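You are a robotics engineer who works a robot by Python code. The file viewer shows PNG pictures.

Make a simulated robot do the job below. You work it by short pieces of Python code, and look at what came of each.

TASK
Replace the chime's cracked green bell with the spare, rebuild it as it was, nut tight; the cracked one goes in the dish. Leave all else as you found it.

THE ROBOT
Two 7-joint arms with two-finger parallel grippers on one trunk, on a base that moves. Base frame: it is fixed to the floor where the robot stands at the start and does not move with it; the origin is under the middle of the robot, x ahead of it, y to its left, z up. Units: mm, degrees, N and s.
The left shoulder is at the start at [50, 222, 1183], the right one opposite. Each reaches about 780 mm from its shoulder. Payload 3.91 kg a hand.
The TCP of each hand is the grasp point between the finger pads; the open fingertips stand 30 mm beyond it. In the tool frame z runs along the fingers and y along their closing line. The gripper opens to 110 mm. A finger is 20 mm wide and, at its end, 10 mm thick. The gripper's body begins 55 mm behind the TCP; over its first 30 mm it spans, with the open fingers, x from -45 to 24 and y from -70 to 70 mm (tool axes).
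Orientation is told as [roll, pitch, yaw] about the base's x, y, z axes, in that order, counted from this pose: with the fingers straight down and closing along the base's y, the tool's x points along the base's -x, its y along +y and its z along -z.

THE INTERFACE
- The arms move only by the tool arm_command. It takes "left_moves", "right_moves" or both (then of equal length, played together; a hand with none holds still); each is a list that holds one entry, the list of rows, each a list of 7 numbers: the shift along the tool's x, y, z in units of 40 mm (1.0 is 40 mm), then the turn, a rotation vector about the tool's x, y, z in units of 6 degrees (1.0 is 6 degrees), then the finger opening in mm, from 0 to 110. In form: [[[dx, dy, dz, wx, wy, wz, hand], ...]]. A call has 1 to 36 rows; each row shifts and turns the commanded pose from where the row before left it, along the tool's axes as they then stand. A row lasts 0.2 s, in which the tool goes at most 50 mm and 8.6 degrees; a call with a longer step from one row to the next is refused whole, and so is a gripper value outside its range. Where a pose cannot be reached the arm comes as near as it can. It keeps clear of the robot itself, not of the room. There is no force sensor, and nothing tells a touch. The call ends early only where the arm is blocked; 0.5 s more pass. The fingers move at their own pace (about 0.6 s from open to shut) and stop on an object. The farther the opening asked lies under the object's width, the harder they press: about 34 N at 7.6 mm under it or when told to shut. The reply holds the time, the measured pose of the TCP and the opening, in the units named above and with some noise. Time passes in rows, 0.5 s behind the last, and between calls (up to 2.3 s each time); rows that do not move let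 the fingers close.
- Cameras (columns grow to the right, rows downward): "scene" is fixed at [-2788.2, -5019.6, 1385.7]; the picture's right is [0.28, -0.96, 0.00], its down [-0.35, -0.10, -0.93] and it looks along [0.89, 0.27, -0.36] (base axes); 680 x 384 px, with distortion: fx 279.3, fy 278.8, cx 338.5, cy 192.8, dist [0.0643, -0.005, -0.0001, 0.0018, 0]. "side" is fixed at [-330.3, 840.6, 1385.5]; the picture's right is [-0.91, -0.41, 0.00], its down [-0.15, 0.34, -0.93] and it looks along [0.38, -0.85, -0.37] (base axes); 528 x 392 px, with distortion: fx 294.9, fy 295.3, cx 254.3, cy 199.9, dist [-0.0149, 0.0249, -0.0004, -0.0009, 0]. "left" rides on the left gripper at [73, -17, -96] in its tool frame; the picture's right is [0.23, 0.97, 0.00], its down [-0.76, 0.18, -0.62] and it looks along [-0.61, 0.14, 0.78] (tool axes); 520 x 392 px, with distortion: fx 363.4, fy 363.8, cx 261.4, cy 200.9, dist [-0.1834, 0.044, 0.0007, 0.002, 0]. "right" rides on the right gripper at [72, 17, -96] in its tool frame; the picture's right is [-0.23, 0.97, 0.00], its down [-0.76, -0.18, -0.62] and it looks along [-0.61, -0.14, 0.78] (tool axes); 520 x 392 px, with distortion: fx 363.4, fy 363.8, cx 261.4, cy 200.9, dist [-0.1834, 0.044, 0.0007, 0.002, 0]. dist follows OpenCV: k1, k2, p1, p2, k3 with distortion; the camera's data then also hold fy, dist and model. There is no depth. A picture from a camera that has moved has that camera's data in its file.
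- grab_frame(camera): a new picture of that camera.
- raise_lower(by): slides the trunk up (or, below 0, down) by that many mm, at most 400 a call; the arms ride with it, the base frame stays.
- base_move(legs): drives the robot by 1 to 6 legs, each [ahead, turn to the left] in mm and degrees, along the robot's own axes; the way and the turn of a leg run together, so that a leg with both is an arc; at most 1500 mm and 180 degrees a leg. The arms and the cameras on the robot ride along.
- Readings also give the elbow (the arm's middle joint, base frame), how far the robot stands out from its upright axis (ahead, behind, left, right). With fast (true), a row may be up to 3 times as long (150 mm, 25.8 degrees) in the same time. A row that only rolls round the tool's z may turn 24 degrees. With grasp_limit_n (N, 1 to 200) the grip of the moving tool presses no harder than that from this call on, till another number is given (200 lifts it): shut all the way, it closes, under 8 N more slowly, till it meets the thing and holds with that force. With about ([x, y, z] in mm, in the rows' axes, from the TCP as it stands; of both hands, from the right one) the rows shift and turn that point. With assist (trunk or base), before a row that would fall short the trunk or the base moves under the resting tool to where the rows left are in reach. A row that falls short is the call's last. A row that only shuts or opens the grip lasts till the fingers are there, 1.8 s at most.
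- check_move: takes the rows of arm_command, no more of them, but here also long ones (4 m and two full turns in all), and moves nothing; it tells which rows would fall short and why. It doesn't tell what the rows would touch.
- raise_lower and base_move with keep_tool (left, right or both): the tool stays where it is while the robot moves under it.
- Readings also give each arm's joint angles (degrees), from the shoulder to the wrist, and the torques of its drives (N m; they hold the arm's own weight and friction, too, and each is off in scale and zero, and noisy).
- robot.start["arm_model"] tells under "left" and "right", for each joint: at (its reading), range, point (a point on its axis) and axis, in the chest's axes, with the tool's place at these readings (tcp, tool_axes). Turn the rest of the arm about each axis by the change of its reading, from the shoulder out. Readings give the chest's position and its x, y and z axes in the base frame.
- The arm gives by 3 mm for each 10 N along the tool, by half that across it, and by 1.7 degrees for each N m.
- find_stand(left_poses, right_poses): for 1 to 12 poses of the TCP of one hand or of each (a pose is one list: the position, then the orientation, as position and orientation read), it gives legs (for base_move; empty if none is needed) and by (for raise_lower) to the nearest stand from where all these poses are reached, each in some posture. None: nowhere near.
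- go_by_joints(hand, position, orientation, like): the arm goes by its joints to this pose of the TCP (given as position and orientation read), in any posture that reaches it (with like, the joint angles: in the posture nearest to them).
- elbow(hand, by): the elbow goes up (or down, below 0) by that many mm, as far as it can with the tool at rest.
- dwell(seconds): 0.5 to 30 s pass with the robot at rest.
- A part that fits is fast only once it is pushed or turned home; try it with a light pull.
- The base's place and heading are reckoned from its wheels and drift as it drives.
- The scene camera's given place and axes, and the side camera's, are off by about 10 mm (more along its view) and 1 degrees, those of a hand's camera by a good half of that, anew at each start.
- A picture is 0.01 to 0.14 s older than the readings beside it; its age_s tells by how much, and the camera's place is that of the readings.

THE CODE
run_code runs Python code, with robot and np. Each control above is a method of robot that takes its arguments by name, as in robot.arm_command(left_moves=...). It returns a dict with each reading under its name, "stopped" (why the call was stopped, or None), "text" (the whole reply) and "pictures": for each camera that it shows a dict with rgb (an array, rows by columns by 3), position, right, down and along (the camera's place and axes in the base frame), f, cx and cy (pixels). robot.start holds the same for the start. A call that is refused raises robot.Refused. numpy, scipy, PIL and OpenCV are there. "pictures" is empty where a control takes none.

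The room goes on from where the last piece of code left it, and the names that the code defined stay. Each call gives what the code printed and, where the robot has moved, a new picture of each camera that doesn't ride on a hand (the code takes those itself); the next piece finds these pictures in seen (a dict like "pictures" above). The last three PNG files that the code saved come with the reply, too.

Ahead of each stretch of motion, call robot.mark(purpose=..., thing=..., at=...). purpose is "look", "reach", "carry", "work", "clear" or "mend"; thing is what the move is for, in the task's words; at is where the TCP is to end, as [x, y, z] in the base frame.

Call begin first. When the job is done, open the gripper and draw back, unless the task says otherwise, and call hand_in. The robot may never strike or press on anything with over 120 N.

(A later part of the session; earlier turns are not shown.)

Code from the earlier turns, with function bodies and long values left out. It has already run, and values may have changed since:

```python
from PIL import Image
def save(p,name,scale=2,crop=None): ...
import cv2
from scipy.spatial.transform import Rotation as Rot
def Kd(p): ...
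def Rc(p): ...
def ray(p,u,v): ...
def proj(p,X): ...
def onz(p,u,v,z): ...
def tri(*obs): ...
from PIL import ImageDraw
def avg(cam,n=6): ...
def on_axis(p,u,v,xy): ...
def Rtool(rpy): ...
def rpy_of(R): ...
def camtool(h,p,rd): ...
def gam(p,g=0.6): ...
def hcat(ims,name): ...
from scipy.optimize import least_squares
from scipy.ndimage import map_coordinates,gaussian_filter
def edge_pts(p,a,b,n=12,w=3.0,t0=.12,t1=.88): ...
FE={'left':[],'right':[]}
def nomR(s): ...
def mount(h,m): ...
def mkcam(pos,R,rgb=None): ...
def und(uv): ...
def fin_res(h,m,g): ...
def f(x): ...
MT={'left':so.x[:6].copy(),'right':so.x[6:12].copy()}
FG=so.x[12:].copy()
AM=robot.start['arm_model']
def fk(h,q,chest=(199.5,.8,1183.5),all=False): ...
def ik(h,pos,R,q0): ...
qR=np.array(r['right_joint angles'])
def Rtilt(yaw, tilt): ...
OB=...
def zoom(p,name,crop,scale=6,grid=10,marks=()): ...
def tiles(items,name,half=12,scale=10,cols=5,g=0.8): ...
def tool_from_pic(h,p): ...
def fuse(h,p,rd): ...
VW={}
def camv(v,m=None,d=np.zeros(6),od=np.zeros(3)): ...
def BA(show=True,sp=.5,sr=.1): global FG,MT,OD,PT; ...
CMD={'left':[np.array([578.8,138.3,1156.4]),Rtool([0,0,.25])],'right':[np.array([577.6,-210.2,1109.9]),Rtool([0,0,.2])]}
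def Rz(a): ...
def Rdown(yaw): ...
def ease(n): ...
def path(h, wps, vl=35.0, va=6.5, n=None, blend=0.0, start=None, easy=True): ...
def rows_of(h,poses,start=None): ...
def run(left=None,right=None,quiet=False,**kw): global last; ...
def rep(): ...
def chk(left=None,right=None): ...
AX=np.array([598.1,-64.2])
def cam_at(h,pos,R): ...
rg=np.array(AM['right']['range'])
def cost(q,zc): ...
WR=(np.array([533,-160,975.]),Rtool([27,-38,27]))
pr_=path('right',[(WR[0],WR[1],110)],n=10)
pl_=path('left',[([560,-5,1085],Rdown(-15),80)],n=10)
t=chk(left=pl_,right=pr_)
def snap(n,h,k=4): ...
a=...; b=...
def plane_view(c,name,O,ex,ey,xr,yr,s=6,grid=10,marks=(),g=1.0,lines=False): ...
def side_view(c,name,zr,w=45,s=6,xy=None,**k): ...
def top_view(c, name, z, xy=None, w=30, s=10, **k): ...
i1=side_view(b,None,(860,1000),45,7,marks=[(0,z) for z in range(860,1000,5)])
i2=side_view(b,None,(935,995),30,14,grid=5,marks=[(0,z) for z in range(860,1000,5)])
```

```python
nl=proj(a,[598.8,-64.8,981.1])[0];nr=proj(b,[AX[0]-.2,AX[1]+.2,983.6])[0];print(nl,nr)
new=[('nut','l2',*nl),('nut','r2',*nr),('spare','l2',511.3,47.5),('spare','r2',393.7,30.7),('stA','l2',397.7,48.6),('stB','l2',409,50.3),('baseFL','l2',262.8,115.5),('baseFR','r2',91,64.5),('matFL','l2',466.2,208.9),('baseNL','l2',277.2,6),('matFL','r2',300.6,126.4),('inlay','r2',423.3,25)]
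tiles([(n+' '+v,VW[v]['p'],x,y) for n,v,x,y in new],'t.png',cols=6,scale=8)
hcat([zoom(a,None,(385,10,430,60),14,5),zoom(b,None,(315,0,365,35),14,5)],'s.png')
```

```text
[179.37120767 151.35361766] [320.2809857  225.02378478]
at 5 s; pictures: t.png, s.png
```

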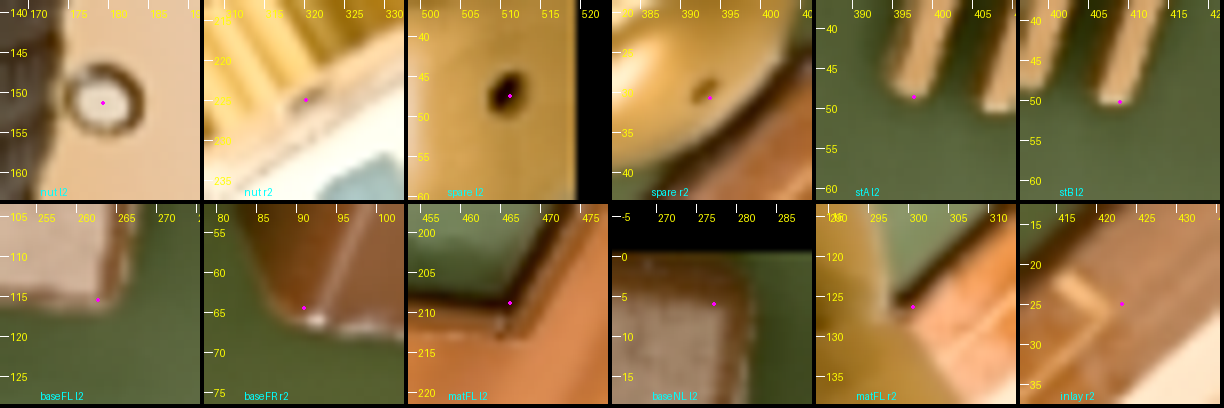

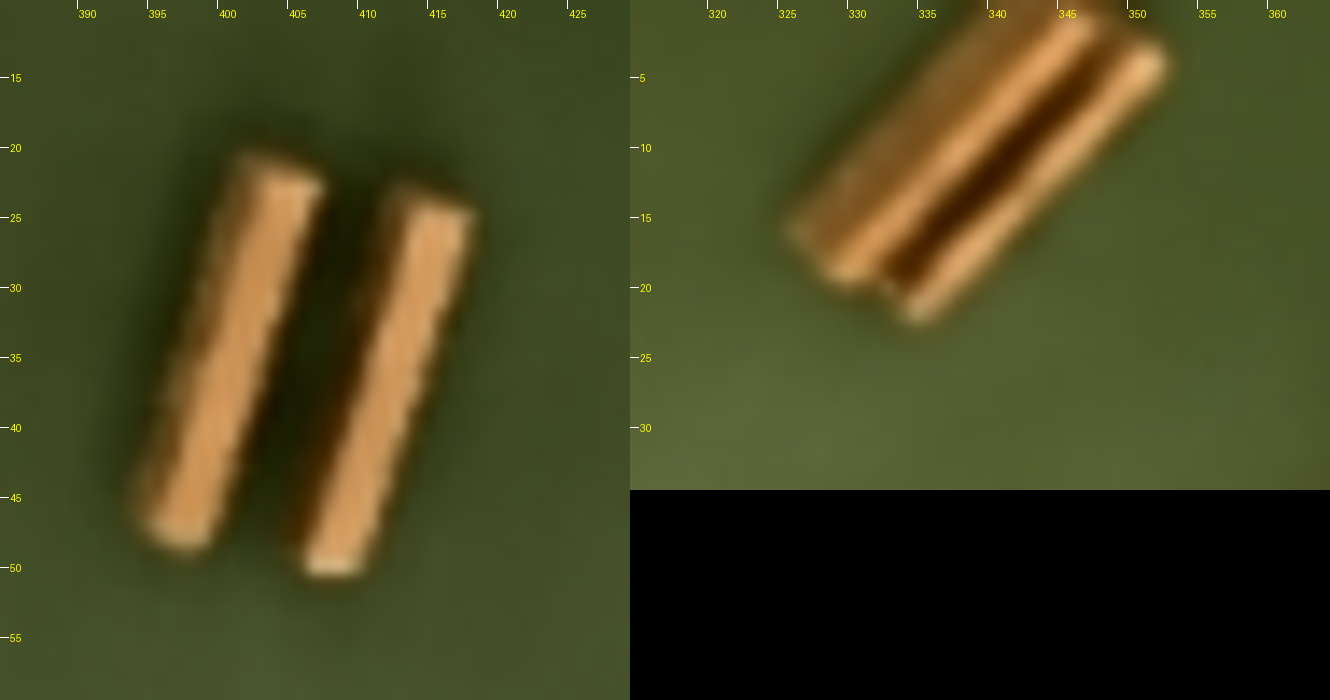

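```python
OB+=[('nut','l2',179.5,151.3,.3),('nut','r2',320.2,225.1,.4),('spare','l2',511,47.3),('spare','r2',393.1,30.0),('stA','l2',397.3,48.5),('stB','l2',408.3,50.3),('stA','r2',329.7,19.6,.8),('stB','r2',334.8,22.2,.8),('baseFL','l2',263.3,115.3),('baseFR','r2',92.3,65.5),('matFL','l2',466.0,209.2),('baseNL','l2',277.6,6),('matFL','r2',299.7,126,1.),('inlay','r2',421.8,26.2)]
FE['left']+=[('tip',-1,80,edge_pts(a,(176.5,115),(176,130),4)),('tip',1,80,edge_pts(a,(385,158),(366,195),8)),('-x',1,80,edge_pts(a,(366,195),(408,316))),('-x',-1,80,edge_pts(a,(171,168),(132,279)))]
BA()
print(fin_res('left',MT['left'],FG).round(1))
```

```text
mounts [-2.56 -6.74  6.17 -0.19 -0.03  0.17  5.48  4.12  1.63 -0.87 -0.51 -0.43
  9.86 -0.25 29.83 -1.41 -0.56  0.09] 
sd [0.27 0.34 0.51 0.09 0.15 0.14 0.38 0.49 0.53 0.11 0.18 0.18 0.14 0.22
 0.44 1.12 1.51 0.14]
baseFL [668.7 -14.5 786.6] [2.  1.2 3.6]
baseFR [ 648.4 -133.9  788.2] [1.8 1.1 2. ]
baseNL [548.8   4.4 783.7] [1.  0.8 2.3]
baseNR [ 530.8 -114.4  784.6] [1.6 0.9 2.4]
inlay [585.2 413.9 759.3] [1.7 2.5 2.9]
matFL [835.7 291.9 770.8] [3.1 2.4 3.3]
matFR [ 714.2 -438.   770.1] [3.7 3.2 5.1]
matNL [526.4 342.2 772.5] [1.4 2.1 3.3]
nut [597.8 -64.4 982.9] [0.5 0.5 0.8]
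spare [585.2 266.5 787.3] [1.3 1.5 2.1]
stA [595.7 137.1 773.8] [1.2 1.  1.9]
stB [597.7 150.  774.1] [1.2 1.  2. ]
big res [('matFL', 'l1', [1.4, 0.2]), ('baseFL', 'l0', [1.5, 0.8]), ('baseFR', 'r1', [1.4, -0.5]), ('baseNL', 'r0', [0.3, -2.5]), ('baseNR', 'r0', [0.1, 1.3])]
view d {'l0': [-0.1, -0.15, -0.11, -0.02, 0.03, -0.05], 'r0': [0.08, 0.11, 0.07, 0.04, -0.02, 0.04], 'l1': [-0.03, -0.27, 0.19, -0.03, -0.01, 0.01], 'r1': [0.18, 0.26, 0.17, 0.08, 0.0, -0.02], 'l2': [-0.06, 0.12, 0.12, 0.0, 0.03, 0.04], 'r2': [-0.06, -0.08, -0.76, -0.1, -0.02, -0.11]}
[ 0.4 -0.1  0.   0.2  0.2  0.3  0.  -0.8  0.6 -0.1  0.6  0.5  0.5 -2.9
  0.4  0.1 -3.2 -0.8  0.5  0.4 -0.1 -0.2 -0.1 -0.1 -0.2  0.1 -0.2 -0.2
 -0.3 -0.4 -3.4 -0.5 -0.2 -0.1 -0.2 -0.2  0.1 -0.1 -0.3 -0.2 -0.  -0.1
 -0.   0.1  0.2  0.1  0.2  0.3  0.3  0.1  0.3  0.4 -1.3 -2.7 -0.2  0.2
  0.4  0.4  0.3  0.1  0.   0.1  0.2  0.2 -0.3 -0.4 -0.4 -0.6 -0.4 -0.5
 -0.3 -0.2 -0.3 -0.2 -0.3 -0.3  0.9  1.1  0.7  0.5  1.1  0.8 -0.6  0.9
  0.5]
at 5 s; pictures: none, as the robot has not moved
```

```python
AX=np.array([597.8,-64.4])
pl_=path('left',[([*AX,1045],Rdown(-55),45),([*AX,1024],Rdown(-62),40)],blend=15)
t=chk(left=pl_);print(t,len(pl_))
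if 'short' not in t:
    run(left=pl_)
    a=snap('l3','left');b=snap('r3','right');save(a,'l.png')
    hcat([side_view(b,None,(935,1025),45,9,grid=5,marks=[(0,z) for z in range(860,1030,5)]),top_view(a,None,982.9,w=22,s=15,grid=5,marks=[AX])],'s.png')
```

```text
every row is in reach 8
left cmd [ 597.8  -64.4 1024. ] [  0.   0. -62.] err [ 1.1 -0.9  0.2] [-0.01  0.22 -0.1 ] w 39.9 
   q [96.6, 2.7, -92.0, 86.1, -83.2, 88.9, -159.0] tq [12.39, 0.24, 5.57, -0.79, -0.07, -0.08, 0.06]
right cmd [ 533. -160.  975.] [ 27. -38.  27.] err [ 1.3 -1.1  1.5] [-0.05  0.09  0.1 ] w 110.1 
   q [54.3, 81.0, -71.4, 137.4, -94.6, 38.4, -165.8] tq [6.1, 4.22, 5.15, 1.33, 0.11, -0.64, -0.13]
at 7 s; pictures: scene, side, l.png, s.png
```

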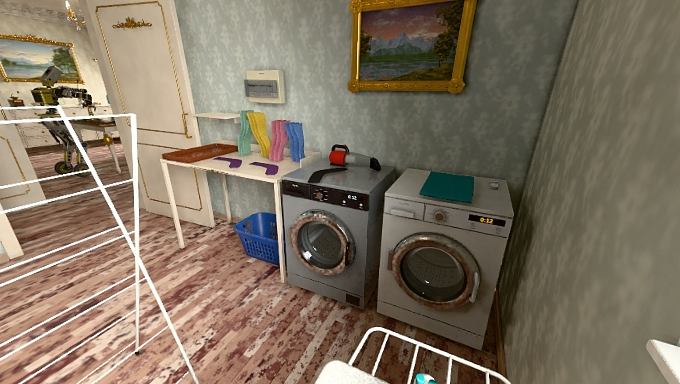

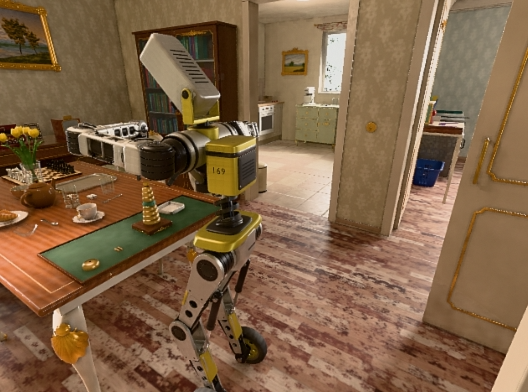

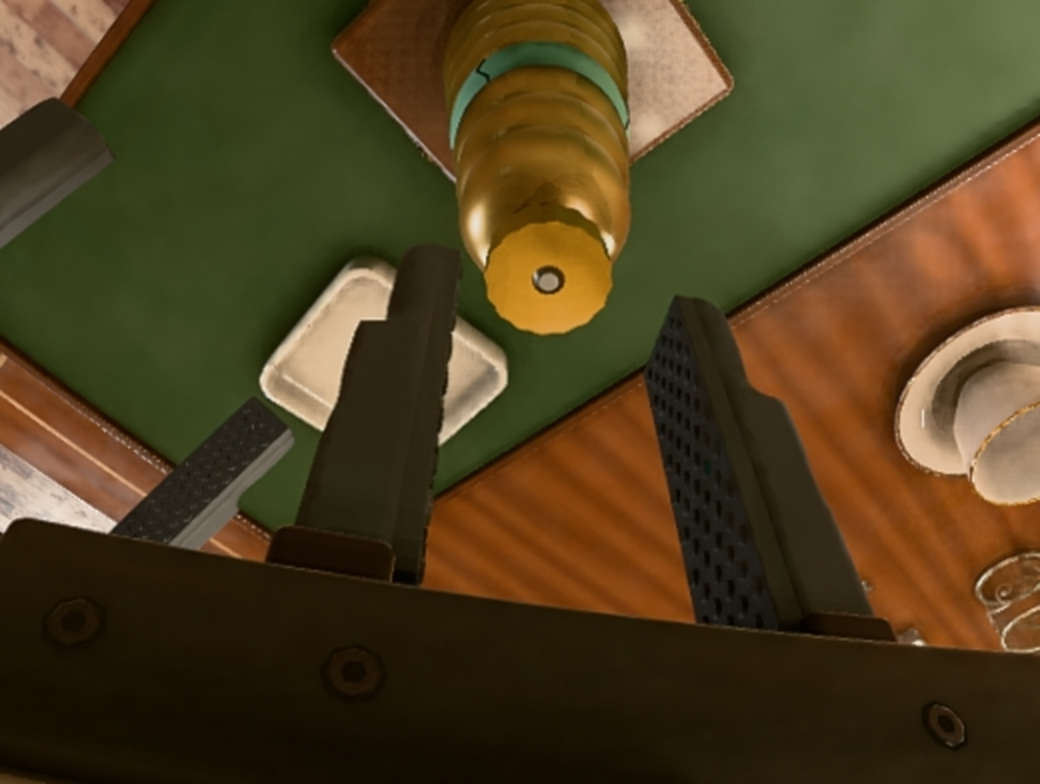

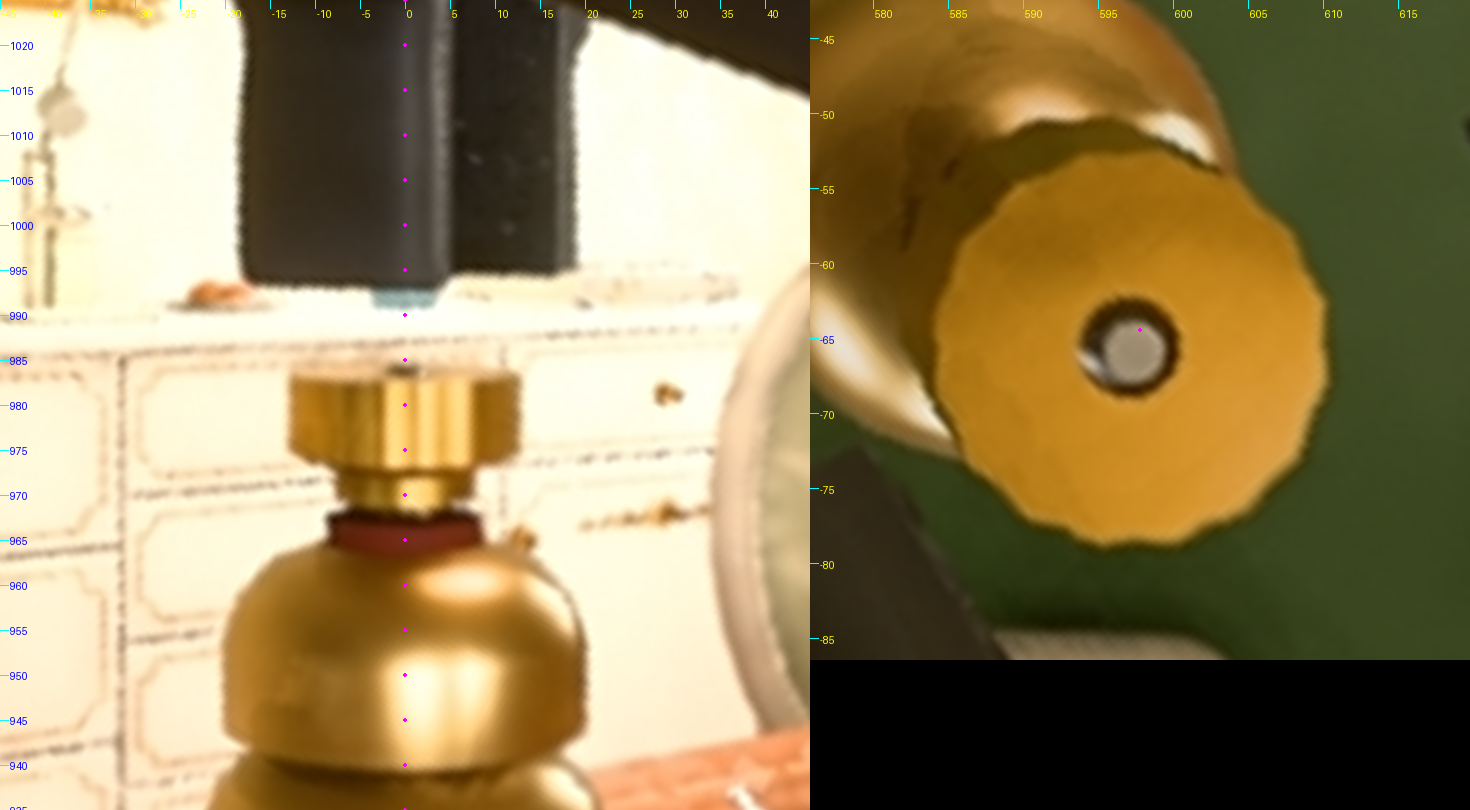

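```python
for n in('l2','l3','r2','r3'):
    v=VW[n];t,R=tool_from_pic(v['h'],v['p']);print(n,'pic-cmd',(t-v['cmd'][0]).round(2),np.degrees(Rot.from_matrix(R@v['cmd'][1].T).as_rotvec()).round(2),'fused-cmd',(v['t']-v['cmd'][0]).round(2))
def toolcam(h,c):
    tm,Rm=mount(h,MT[h]);return mkcam(tm,Rm,c['rgb'])
def circ_fit(c,z,xy,r0,w=2.,angs=None,show=False):
    # edge fit of a circle in the plane z (camera frame c), returns centre, radius
    img=gaussian_filter(c['rgb'].astype(float),(.5,.5,0));xy=np.array(xy,float)
    angs=np.radians(np.arange(0,360,5) if angs is None else angs)
    for it in range(3):
        s=np.arange(-w,w,.04);E=[]
        for t in angs:
            d=np.array([np.cos(t),np.sin(t)]);P=xy+(r0+s)[:,None]*d;q=proj(c,np.c_[P,np.full(len(s),z)])
            g=np.stack([map_coordinates(img[...,k],[q[:,1],q[:,0]],order=1,mode='nearest') for k in range(3)],1)
            gr=np.linalg.norm(gaussian_filter(np.gradient(g,axis=0),(4,0)),axis=1);i=gr.argmax()
            if 2<i<len(s)-3:E.append(P[i])
        E=np.array(E);so=least_squares(lambda x:np.linalg.norm(E-x[:2],axis=1)-x[2],[*xy,r0],loss='cauchy',f_scale=.2);xy=so.x[:2];r0=so.x[2]
    return xy.round(2),round(r0,2),len(E),round(float(np.median(abs(so.fun))),2)
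tc=toolcam('left',a)
for z in(39,40,41):
    g0=onz(tc,273.7,139.7,z);print(z,g0.round(2),circ_fit(tc,z,g0[:2],13,1.2),circ_fit(tc,z,g0[:2],3.3,.7))
FE['left']+=[('tip',1,40,edge_pts(a,(337.5,148),(322,184),8)),('-x',1,40,edge_pts(a,(322,184),(348,311))),('+x',-1,40,edge_pts(a,(230,126),(211,290)))]
print(fin_res('left',MT['left'],FG).round(1)[-32:])
pts=[[x,y,z] for x in(-10,10) for y in(-20,20) for z in (30,20,10,0,-10,-20,-30)]+[[0,0,40],[0,0,30]]
zoom(gam(a),'l.png',(170,90,400,320),5,10,proj(tc,pts))
```

```text
l2 pic-cmd [ 1.09 -1.66 -0.58] [0.09 0.13 0.03] fused-cmd [ 0.74 -1.48 -1.09]
l3 pic-cmd [ 1.24 -0.75  1.32] [0.1  0.09 0.17] fused-cmd [ 1.17 -0.83  0.76]
r2 pic-cmd [ 1.42 -1.09  0.69] [ 0.04  0.16 -0.01] fused-cmd [ 1.31 -1.2   1.05]
r3 pic-cmd [ 1.42 -0.9   0.86] [ 0.02  0.17 -0.01] fused-cmd [ 1.36 -1.    1.18]
39 [ 2.02 -2.24 39.  ] (array([ 1.97, -2.17]), np.float64(12.78), 69, 0.12) (array([ 2.01, -2.2 ]), np.float64(3.26), 70, 0.06)
40 [ 1.49 -2.07 40.  ] (array([ 1.44, -2.  ]), np.float64(12.87), 69, 0.12) (array([ 1.48, -2.04]), np.float64(3.29), 70, 0.06)
41 [ 0.96 -1.91 41.  ] (array([ 0.91, -1.84]), np.float64(12.97), 69, 0.13) (array([ 0.95, -1.88]), np.float64(3.31), 70, 0.06)
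[ 0.5  1.   1.   1.1  0.9  1.1  1.2  1.   1.  -1.3 -1.4 -1.3 -1.3 -1.1
 -1.2 -1.2 -1.3 -1.3 -1.4 -1.2 -1.3  2.5  0.5  0.3 -0.4  0.3 -0.2 -0.1
 -0.3 -0.7 -0.6  0.5]
at 7 s; pictures: l.png
```

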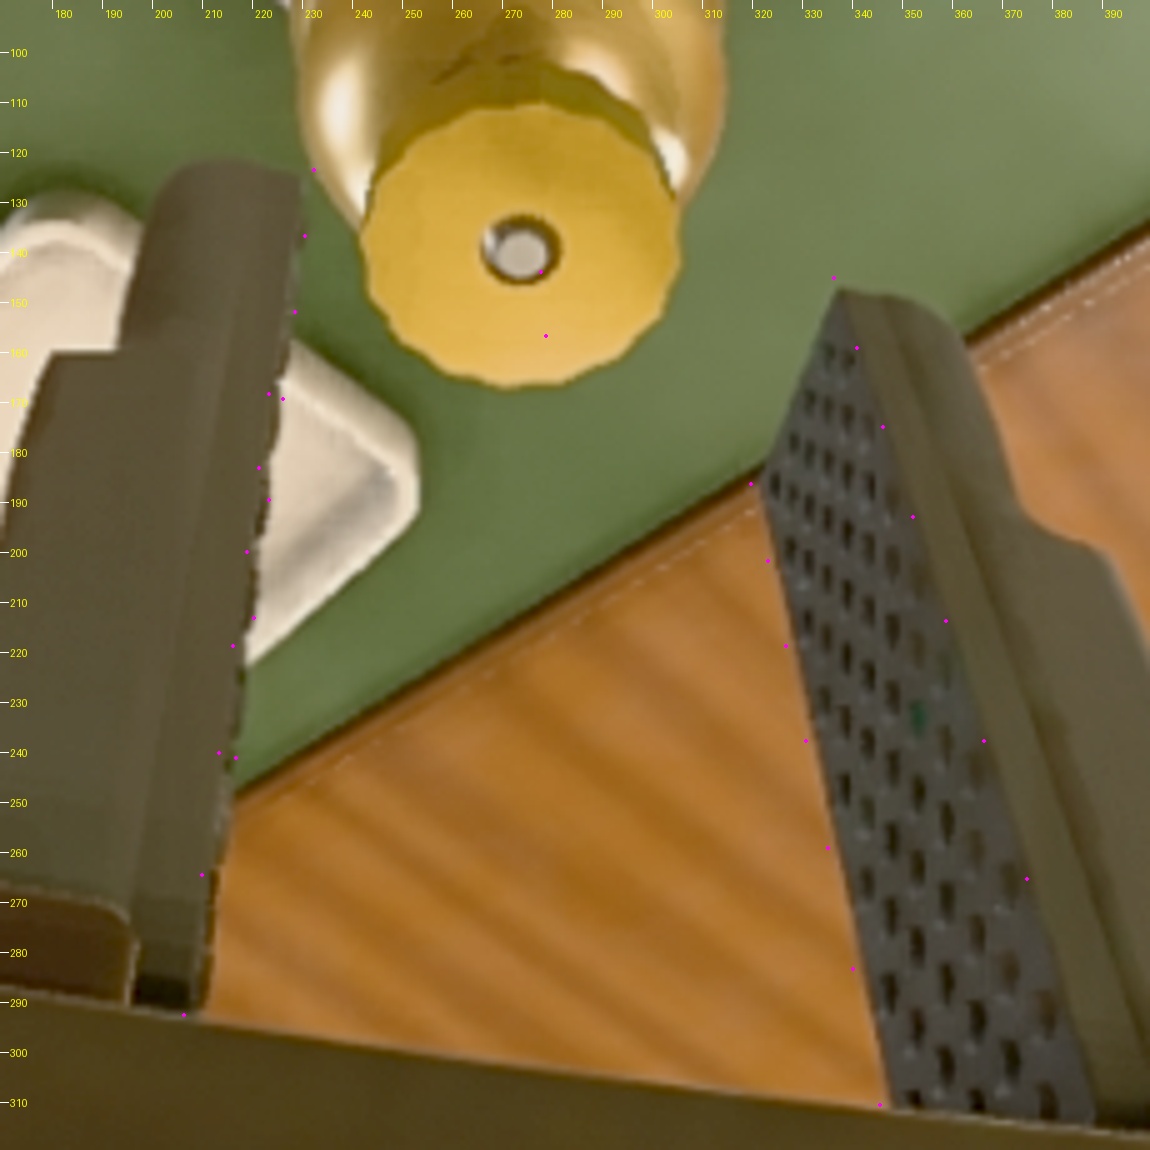

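```python
GAP=0.
def fin_res(h,m,g):
    t,R=mount(h,m);res=[]
    hw,gap,zt=g
    for kind,s,op,pts in FE[h]:
        y=s*(op+gap)/2
        if kind=='tip':A,B=[-10,y,zt],[10,y,zt]
        else:
            sg=1 if kind=='+x' else -1;A,B=[sg*hw,y,zt],[sg*hw,y,zt-60]
        n=np.cross(R.T@(np.array(A)-t),R.T@(np.array(B)-t));n/=np.linalg.norm(n[:2])
        res+=list(und(pts)@n*363)
    return np.array(res)
# drop the grazing edges that show pad studs
FE['left']=[e for e in FE['left'] if not(e[1]==-1 and e[2]<100)]
un=proj(tc,[1.46,-2.02,40])[0]
tiles([('FL',a,365,42),('FR',a,167.5,24.5)],'t.png',cols=2,scale=10)
OB+=[('nut','l3',*un,.2)]
BA()
print(fin_res('left',MT['left'],FG).round(1))
tc=toolcam('left',a)
for z in(39,40,41): print(z,onz(tc,*un,z).round(2))
```

```text
mounts [-1.480e+00 -7.210e+00  4.360e+00 -2.300e-01 -1.000e-02  1.500e-01
  6.620e+00  4.630e+00  1.000e-02 -8.100e-01 -5.200e-01 -3.800e-01
  9.900e+00  1.620e+00  2.996e+01 -1.990e+00 -4.700e-01  7.000e-02] 
sd [0.37 0.28 0.55 0.08 0.14 0.12 0.42 0.49 0.56 0.11 0.17 0.18 0.07 0.29
 0.4  1.07 1.48 0.14]
baseFL [667.9 -14.7 787.2] [1.9 1.1 3.6]
baseFR [ 648.  -134.3  788.2] [1.7 1.1 1.9]
baseNL [547.6   4.2 784.5] [1.  0.6 2.2]
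baseNR [ 529.5 -114.7  785.5] [1.5 0.8 2.3]
inlay [584.1 414.7 760.2] [1.5 2.2 2.6]
matFL [835.2 292.4 771.7] [2.9 2.2 3.2]
matFR [ 713.7 -439.7  770.4] [3.6 3.1 5. ]
matNL [525.1 342.8 773.5] [1.3 1.9 3.2]
nut [596.8 -64.8 984.1] [0.4 0.4 0.7]
spare [584.  266.9 788.2] [1.1 1.3 1.9]
stA [594.7 137.2 774.6] [1.  0.8 1.8]
stB [596.6 150.2 774.9] [1.  0.9 1.8]
big res [('matFL', 'l1', [1.4, 0.2]), ('baseFL', 'l0', [1.5, 0.8]), ('baseFR', 'r1', [1.6, -0.5]), ('baseNL', 'r0', [0.3, -2.6])]
view d {'l0': [-0.08, -0.09, -0.09, -0.01, 0.02, -0.04], 'r0': [0.05, 0.06, 0.05, 0.02, -0.01, 0.03], 'l1': [-0.04, -0.21, 0.17, -0.02, -0.01, 0.01], 'r1': [0.18, -0.04, -0.01, 0.03, 0.0, -0.02], 'l2': [-0.14, -0.05, 0.04, -0.03, 0.03, 0.02], 'r2': [-0.23, 0.11, -0.18, -0.05, -0.02, -0.05], 'l3': [0.29, 0.21, 0.02, 0.01, -0.01, -0.0], 'r3': [-0.0, -0.0, -0.0, -0.0, 0.0, 0.0]}
[ 0.3 -0.2 -0.1  0.1  0.1  0.2 -0.1 -0.9  0.7 -0.1  0.8  0.6  0.6 -2.7
  0.7  0.4 -2.9 -0.4  0.9  0.9  0.2 -0.   0.1  0.1 -0.1  0.3 -0.1 -0.1
 -0.2 -0.3 -3.4 -0.5  0.1  0.2  0.1  0.1  0.3  0.2 -0.   0.  -0.1 -0.1
 -0.1 -0.1 -0.  -0.1 -0.   0.1 -0.  -0.2 -0.   0.   0.1  0.1  0.  -0.2
 -0.3 -0.2 -0.1 -0.   0.1 -0.  -0.  -0.2 -0.  -0.1  0.   0.1  0.1  0.1
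  0.   0.  -0.1 -0.2 -0.1 -0.2  0.   0.1 -0.1 -0.1 -0.2 -0.2 -0.1 -0.1
  0.1  0.   0.1 -0.   0.  -0.1  0.2  0.1]
39 [ 2.16 -2.24 39.  ]
40 [ 1.63 -2.07 40.  ]
41 [ 1.1  -1.91 41.  ]
at 7 s; pictures: t.png
```

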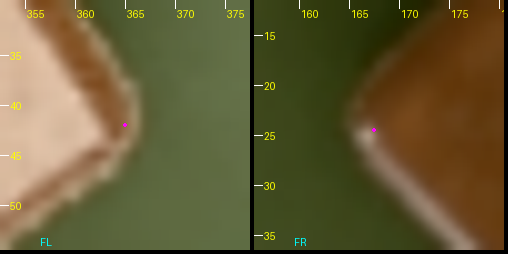

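```python
AX=PT['nut'][:2].copy()
tgt=CMD['left'][0]+CMD['left'][1]@np.array([1.4,-2.05,21.4]);print(tgt)
run(left=path('left',[(tgt,None,34)],n=3))
a=snap('l4','left');b=snap('r4','right');tc=toolcam('left',a)
def tool_top(c,name,z,w=22,s=15,h='left',marks=((0,0),),g=1.):
    return plane_view(toolcam(h,c),name,[0,0,z],[0,1,0],[1,0,0],(-w,w),(-w,w),s,5,marks,g)
hcat([side_view(b,None,(935,1025),45,9,grid=5,marks=[(0,z) for z in range(860,1030,5)]),tool_top(a,None,19)],'s.png')
for z in(18,19,20):
    print(z,circ_fit(tc,z,(0,0),13,1.5),circ_fit(tc,z,(0,0),3.3,1))
```

```text
[ 595.33269725  -64.12629007 1002.6       ]
left cmd [ 595.3  -64.1 1002.6] [  0.   0. -62.] err [ 0.4 -1.4  0.5] [0.13 0.18 0.1 ] w 34.3 
   q [94.6, 2.7, -93.7, 87.0, -85.1, 86.9, -158.0] tq [12.04, -0.11, 5.76, -0.49, -0.15, -0.09, 0.07]
right cmd [ 533. -160.  975.] [ 27. -38.  27.] err [ 1.3 -1.1  1.5] [-0.05  0.09  0.1 ] w 110.1 
   q [54.3, 81.0, -71.4, 137.4, -94.6, 38.4, -165.8] tq [6.05, 3.76, 5.22, 1.11, 0.1, -0.65, -0.12]
18 (array([0.88, 0.6 ]), np.float64(13.0), 67, 0.14) (array([0.9 , 0.58]), np.float64(3.32), 67, 0.04)
19 (array([0.24, 0.82]), np.float64(13.11), 67, 0.14) (array([0.27, 0.8 ]), np.float64(3.35), 68, 0.04)
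20 (array([-0.41,  1.04]), np.float64(13.24), 67, 0.14) (array([-0.38,  1.03]), np.float64(3.38), 69, 0.04)
at 8 s; pictures: scene, side, s.png
```

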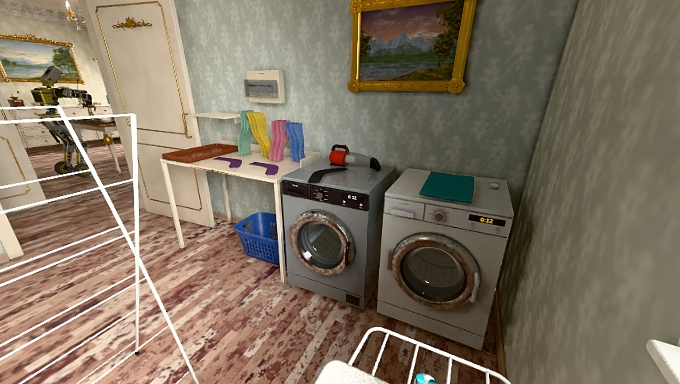

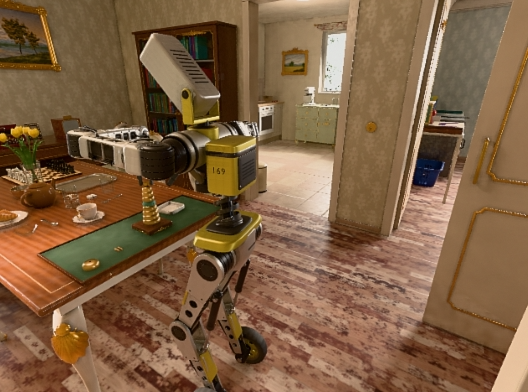

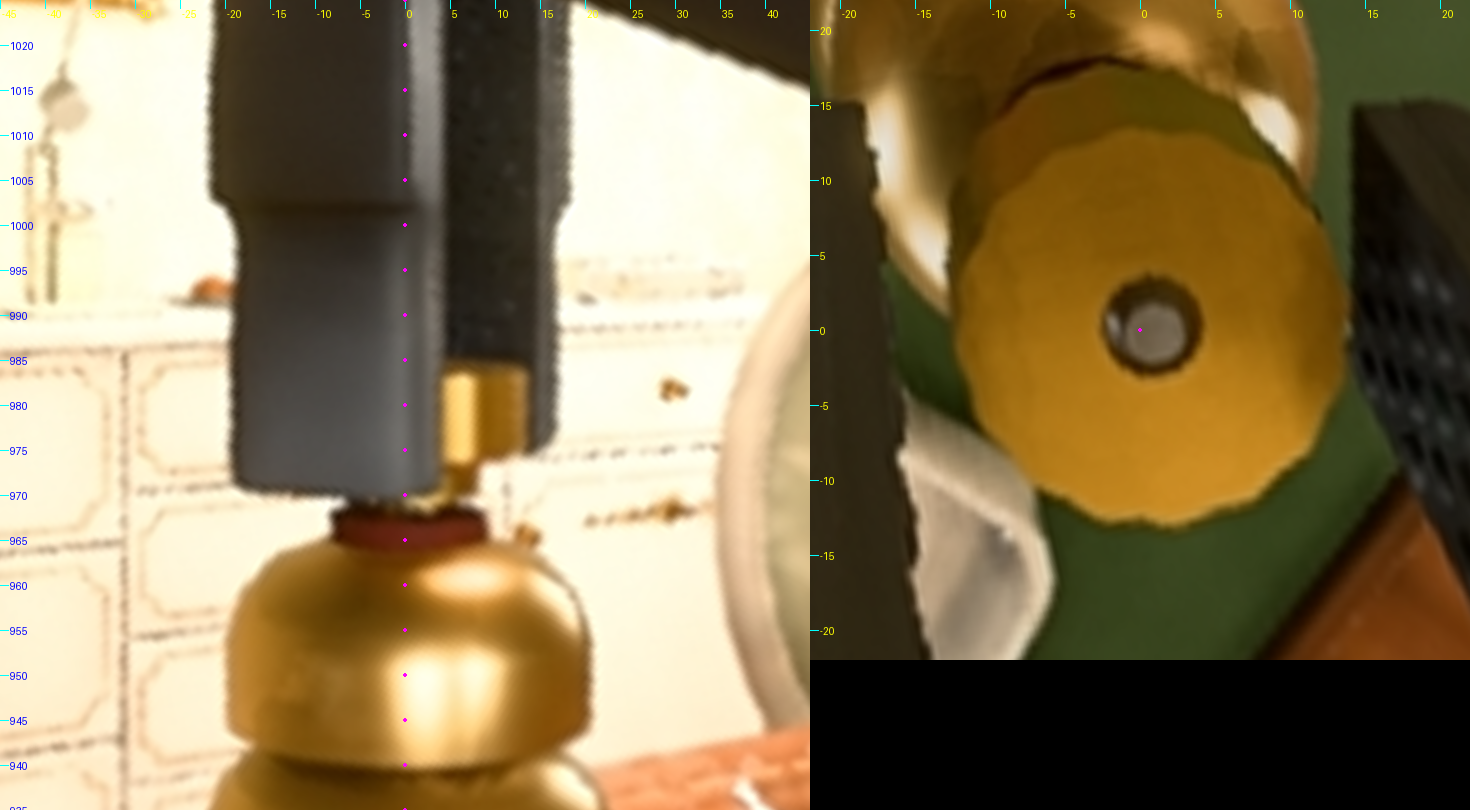

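```python
robot.mark(purpose='work',thing='the nut',at=[596,-64,1003])
tgt=CMD['left'][0]+CMD['left'][1]@np.array([.3,.6,0]);R_=CMD['left'][1]
ps=[(tgt,R_,28),(tgt,R_,16),(tgt,R_,16)]+[(tgt,Rdown(y),16) for y in(-57,-50,-41,-32)]
run(left=ps)
b0=b
a=snap('l5','left');b=snap('r5','right');tc=toolcam('left',a)
hcat([side_view(b,None,(935,1025),45,9,grid=5,marks=[(0,z) for z in range(860,1030,5)]),tool_top(a,None,18.5)],'s.png')
print(circ_fit(tc,18.5,(0,0),3.3,1))
def diff(c1,c2,name,s=2):
    d=np.abs(c1['rgb'].astype(int)-c2['rgb'].astype(int)).max(2);Image.fromarray(np.clip(d*3,0,255).astype(np.uint8)).resize((520*s,392*s)).save(name)
diff(b,b0,'d.png');save(b,'r.png')
```

```text
left cmd [ 595.7  -63.6 1002.6] [  0.   0. -32.] err [ 1.1 -2.5 -1.2] [-0.08  0.05 -0.  ] w 24.6 
   q [96.8, 2.9, -95.3, 87.4, -83.0, 85.3, -128.3] tq [12.01, 0.2, 5.02, -0.49, 0.39, 0.49, 0.1]
right cmd [ 533. -160.  975.] [ 27. -38.  27.] err [ 1.6 -1.2  1.6] [-0.05  0.09 -0.  ] w 110.1 
   q [54.9, 81.2, -70.9, 137.7, -93.8, 39.0, -165.6] tq [6.44, 4.16, 5.08, 1.22, 0.16, -0.63, -0.16]
(array([ 0.52, -0.08]), np.float64(3.28), 45, 0.04)
at 10 s; pictures: scene, side, s.png, d.png, r.png
```

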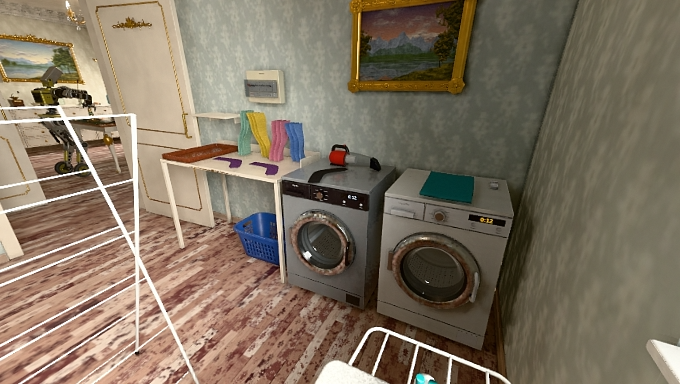

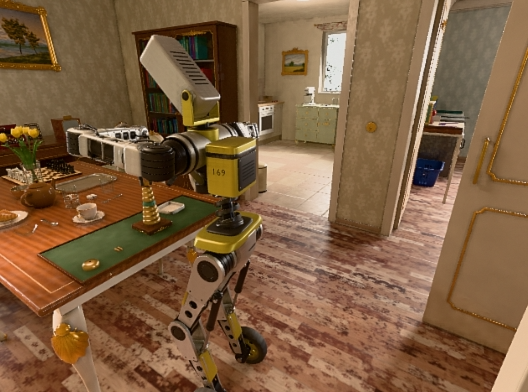

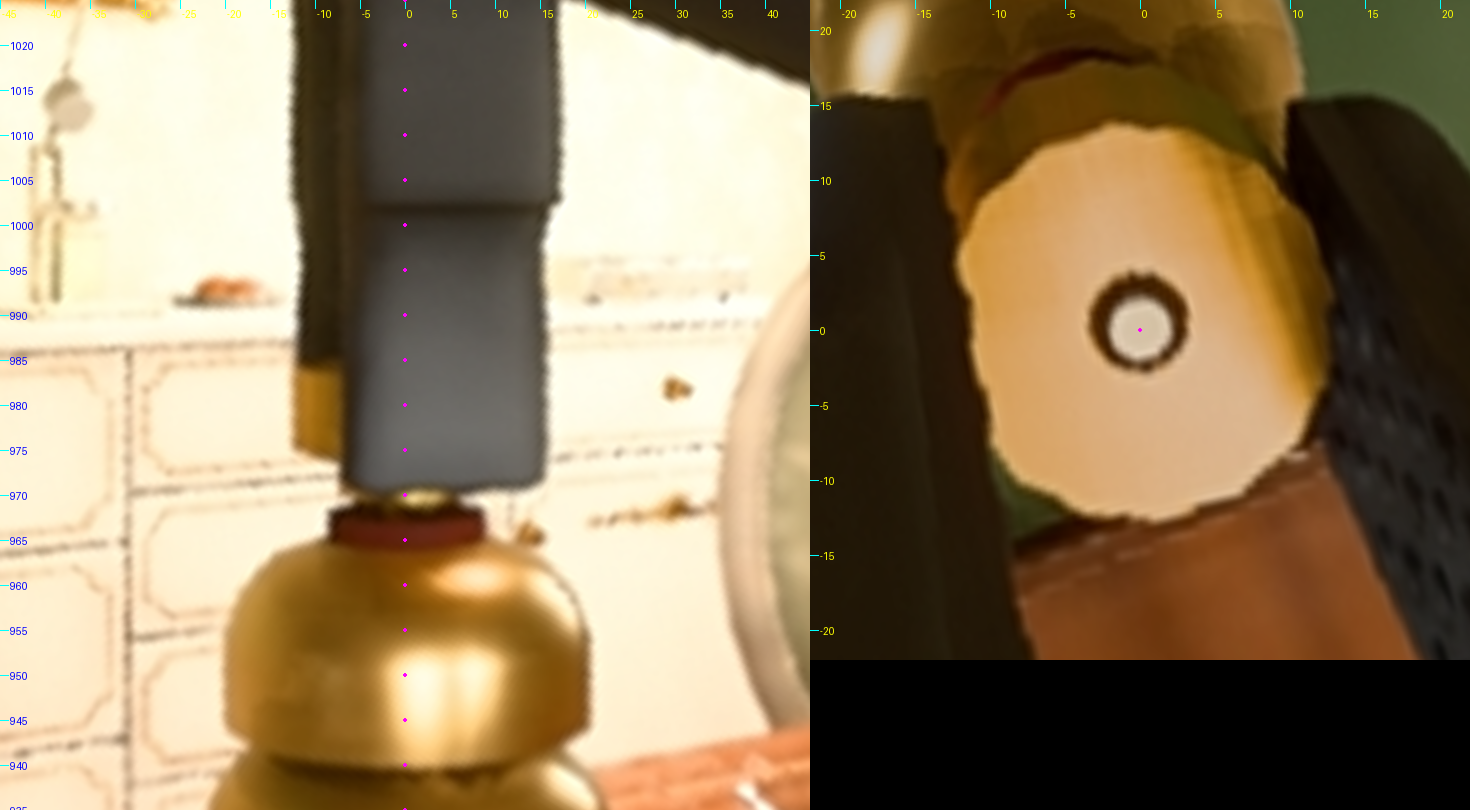

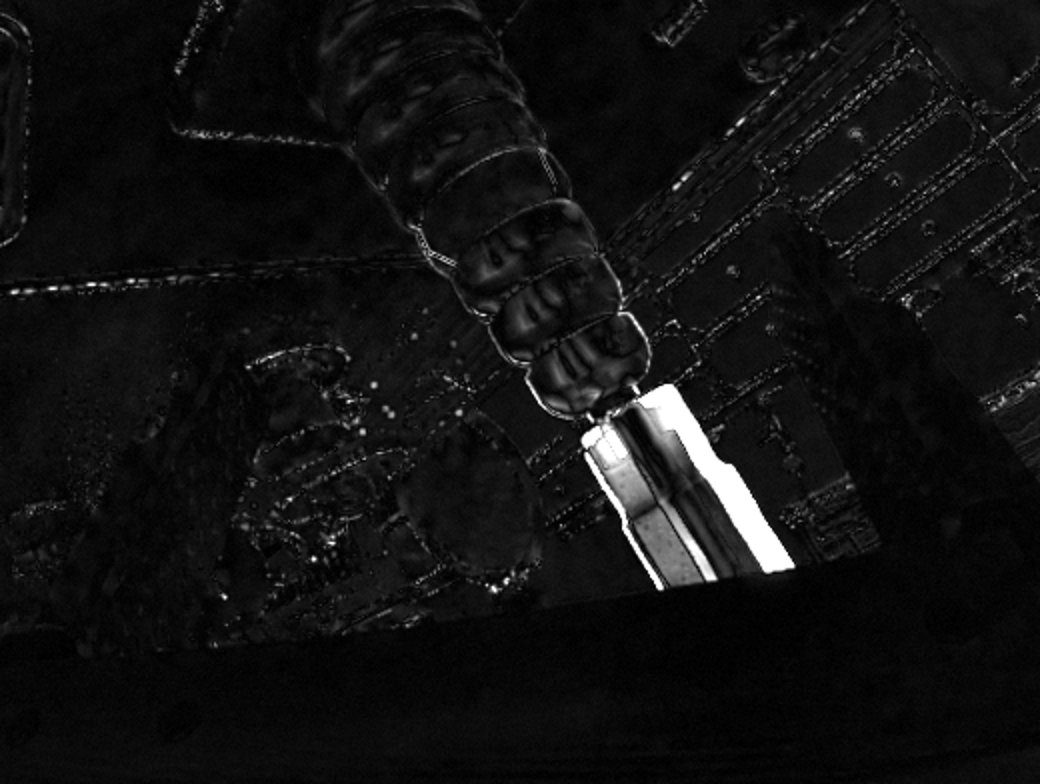

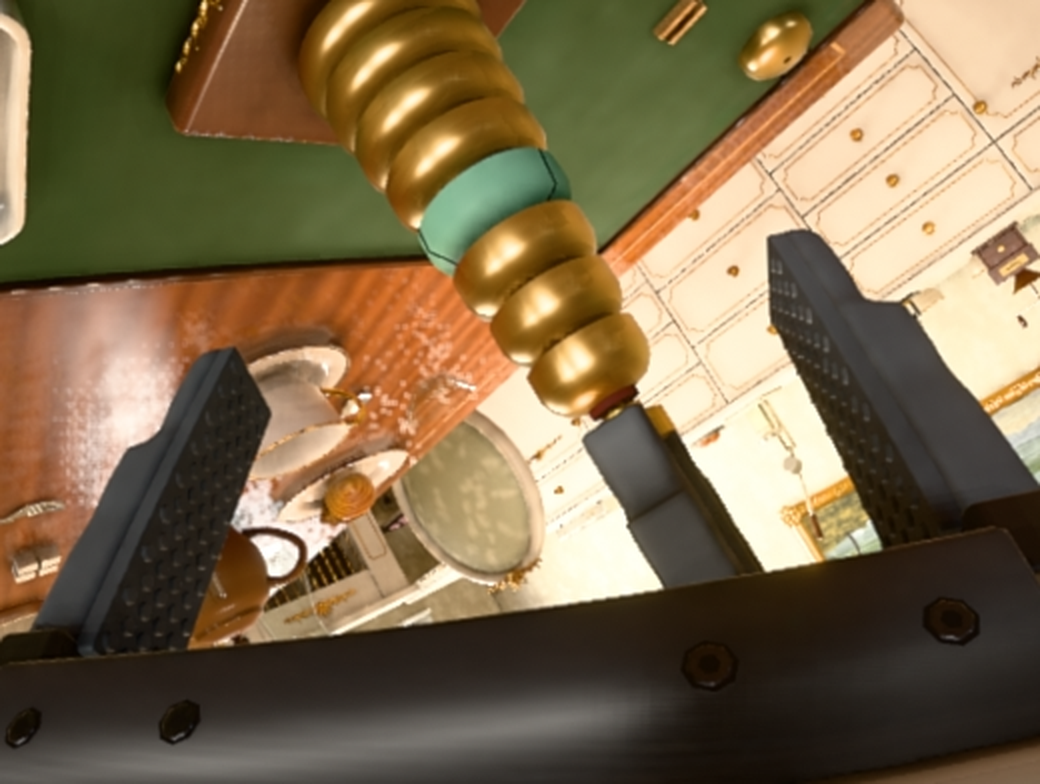

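```python
def latF(h='left',rd=None,z0=(-.09,-.07),lev=25):
    rd=rd or last;q=np.array(rd[h+'_joint angles']);tq=np.array(rd[h+'_joint torques'])
    p,R=fk(h,q);J=[]
    for i in(4,5):
        dq=q.copy();dq[i]+=.01;p2,R2=fk(h,dq);J.append(((p2+R2[:,2]*lev)-(p+R[:,2]*lev))/np.radians(.01)/1000)
    return np.linalg.solve(np.array(J)[:,:2],tq[4:6]-z0).round(1)  # force the hand puts on the thing, base x y
F=latF();print('F',F)
tgt=CMD['left'][0]+np.r_[-F*.13,0.7]
run(left=path('left',[(tgt,Rdown(88),16)],va=17))
print('F',latF())
a=snap('l6','left');b=snap('r6','right');tc=toolcam('left',a)
ZM=[(0,z) for z in range(860,1030,5)]
hcat([side_view(b,None,(935,1025),45,9,grid=5,marks=ZM),tool_top(a,None,18.5)],'s.png')
print(circ_fit(tc,18.5,(0,0),3.3,1))
diff(b,b0,'d.png')
```

```text
F [-2.5  2.4]
left cmd [ 596.   -63.9 1003.3] [ 0.  0. 88.] err [-0.1 -0.6 -0. ] [ 0.   0.  -0.1] w 24.6 
   q [100.0, 2.5, -99.0, 87.3, -79.6, 82.1, -8.9] tq [13.43, 0.77, 6.85, -1.62, -0.21, -0.07, -0.04]
right cmd [ 533. -160.  975.] [ 27. -38.  27.] err [ 1.4 -1.1  1.6] [-0.09  0.18 -0.1 ] w 110.1 
   q [54.9, 81.2, -71.0, 137.7, -93.9, 38.9, -165.7] tq [6.0, 3.95, 5.03, 1.31, 0.13, -0.61, -0.12]
F [0.6 0.1]
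(array([ 0.52, -0.07]), np.float64(3.3), 71, 0.04)
at 12 s; pictures: scene, side, s.png, d.png
```

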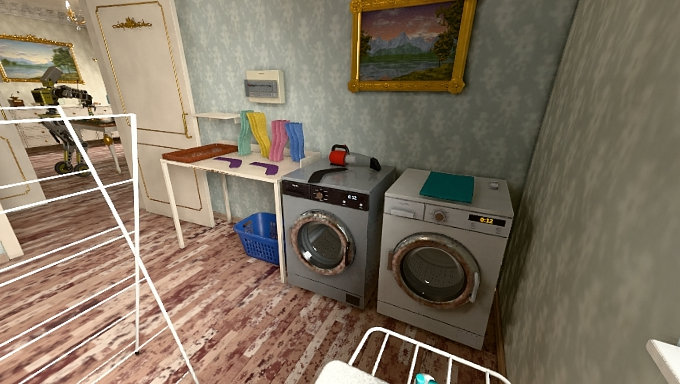

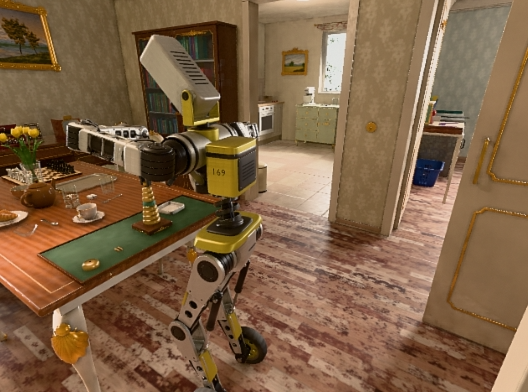

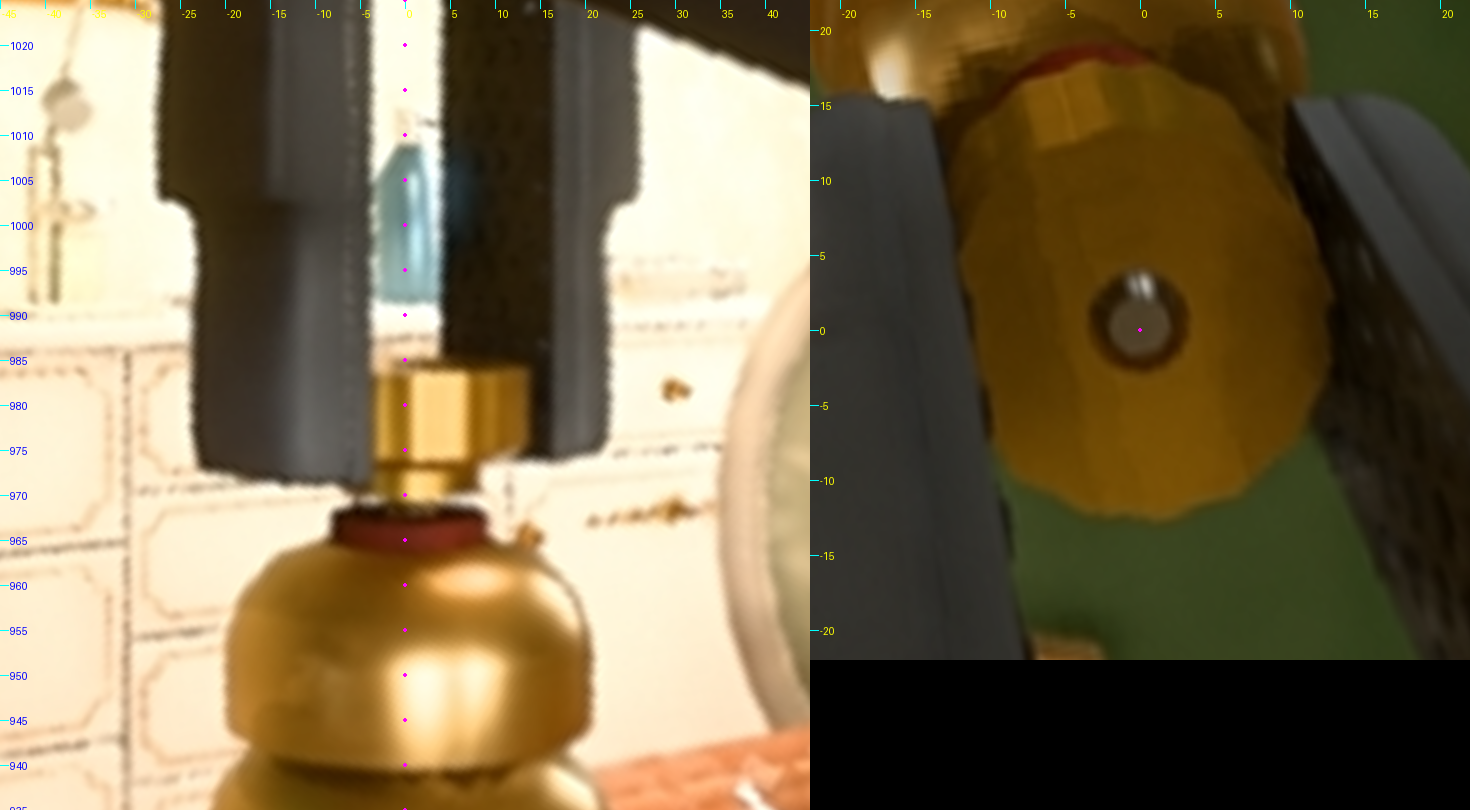

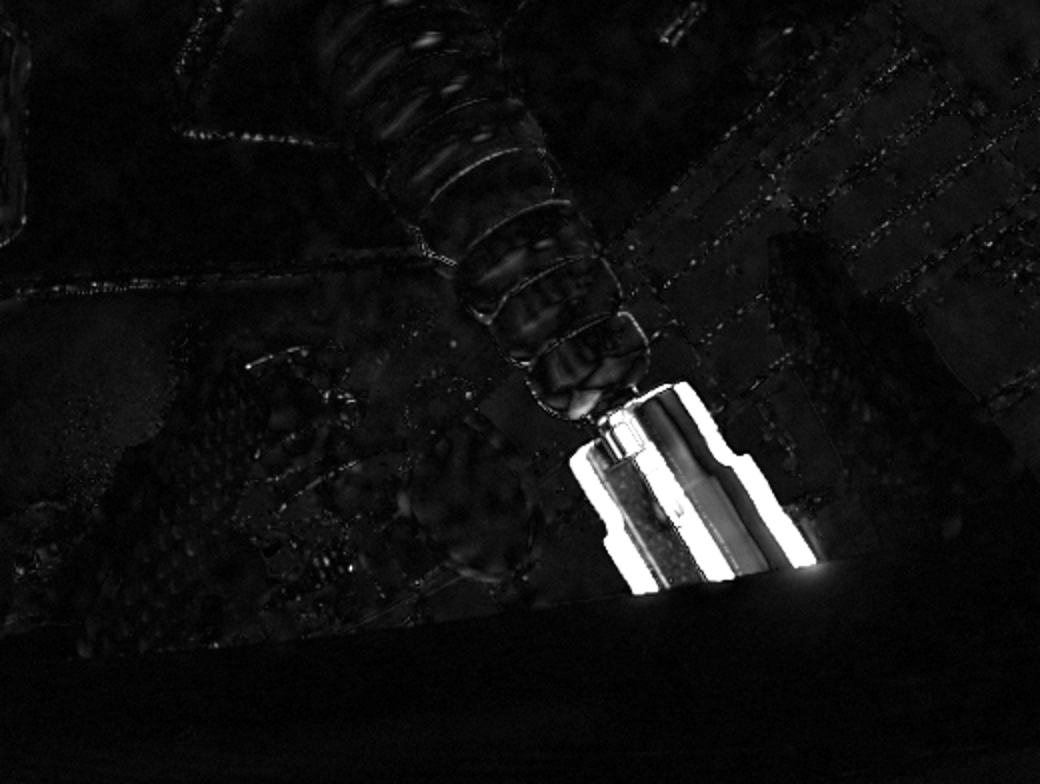

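```python
def spin(h,y0,y1,p1,g,step=22.,g0=None):
    p0=CMD[h][0];n=int(np.ceil(abs(y1-y0)/step))+1
    w=np.ones(n);w[0]=w[-1]=.5;s=np.cumsum(w)/w.sum()
    return [(p0+(np.array(p1)-p0)*t,Rdown(y0+(y1-y0)*t),g) for t in s]
def view(tag,zt=18.5,zr=(935,1025),w=22):
    global a,b,tc
    a=snap('l'+tag,'left');b=snap('r'+tag,'right');tc=toolcam('left',a)
    hcat([side_view(b,None,zr,45,9,grid=5,marks=[(0,z) for z in range(860,1060,5)]),tool_top(a,None,zt,w=w,s=330/w)],'s.png')
ps=spin('left',88,260,CMD['left'][0]+[0,0,.5],16)
print(chk(left=ps))
run(left=ps);print('F',latF());view('7')
print(circ_fit(tc,18.5,(0,0),3.3,1))
```

```text
every row is in reach
left cmd [ 596.   -63.9 1003.8] [   0.    0. -100.] err [ 1.5 -0.7  0.1] [-0.31 -0.05  0.3 ] w 24.6 
   q [111.1, -0.7, -112.0, 87.6, -66.7, 70.0, 160.1] tq [13.48, 1.83, 5.63, -1.66, 0.5, 0.35, 0.09]
right cmd [ 533. -160.  975.] [ 27. -38.  27.] err [ 1.7 -1.2  1.3] [ 0.02  0.12 -0.04] w 110.1 
   q [54.4, 81.0, -71.3, 137.5, -94.4, 38.5, -165.8] tq [6.07, 4.04, 5.0, 1.38, 0.12, -0.66, -0.11]
F [-3.2  1.4]
(array([ 0.56, -0.08]), np.float64(3.33), 72, 0.04)
at 14 s; pictures: scene, side, s.png
```

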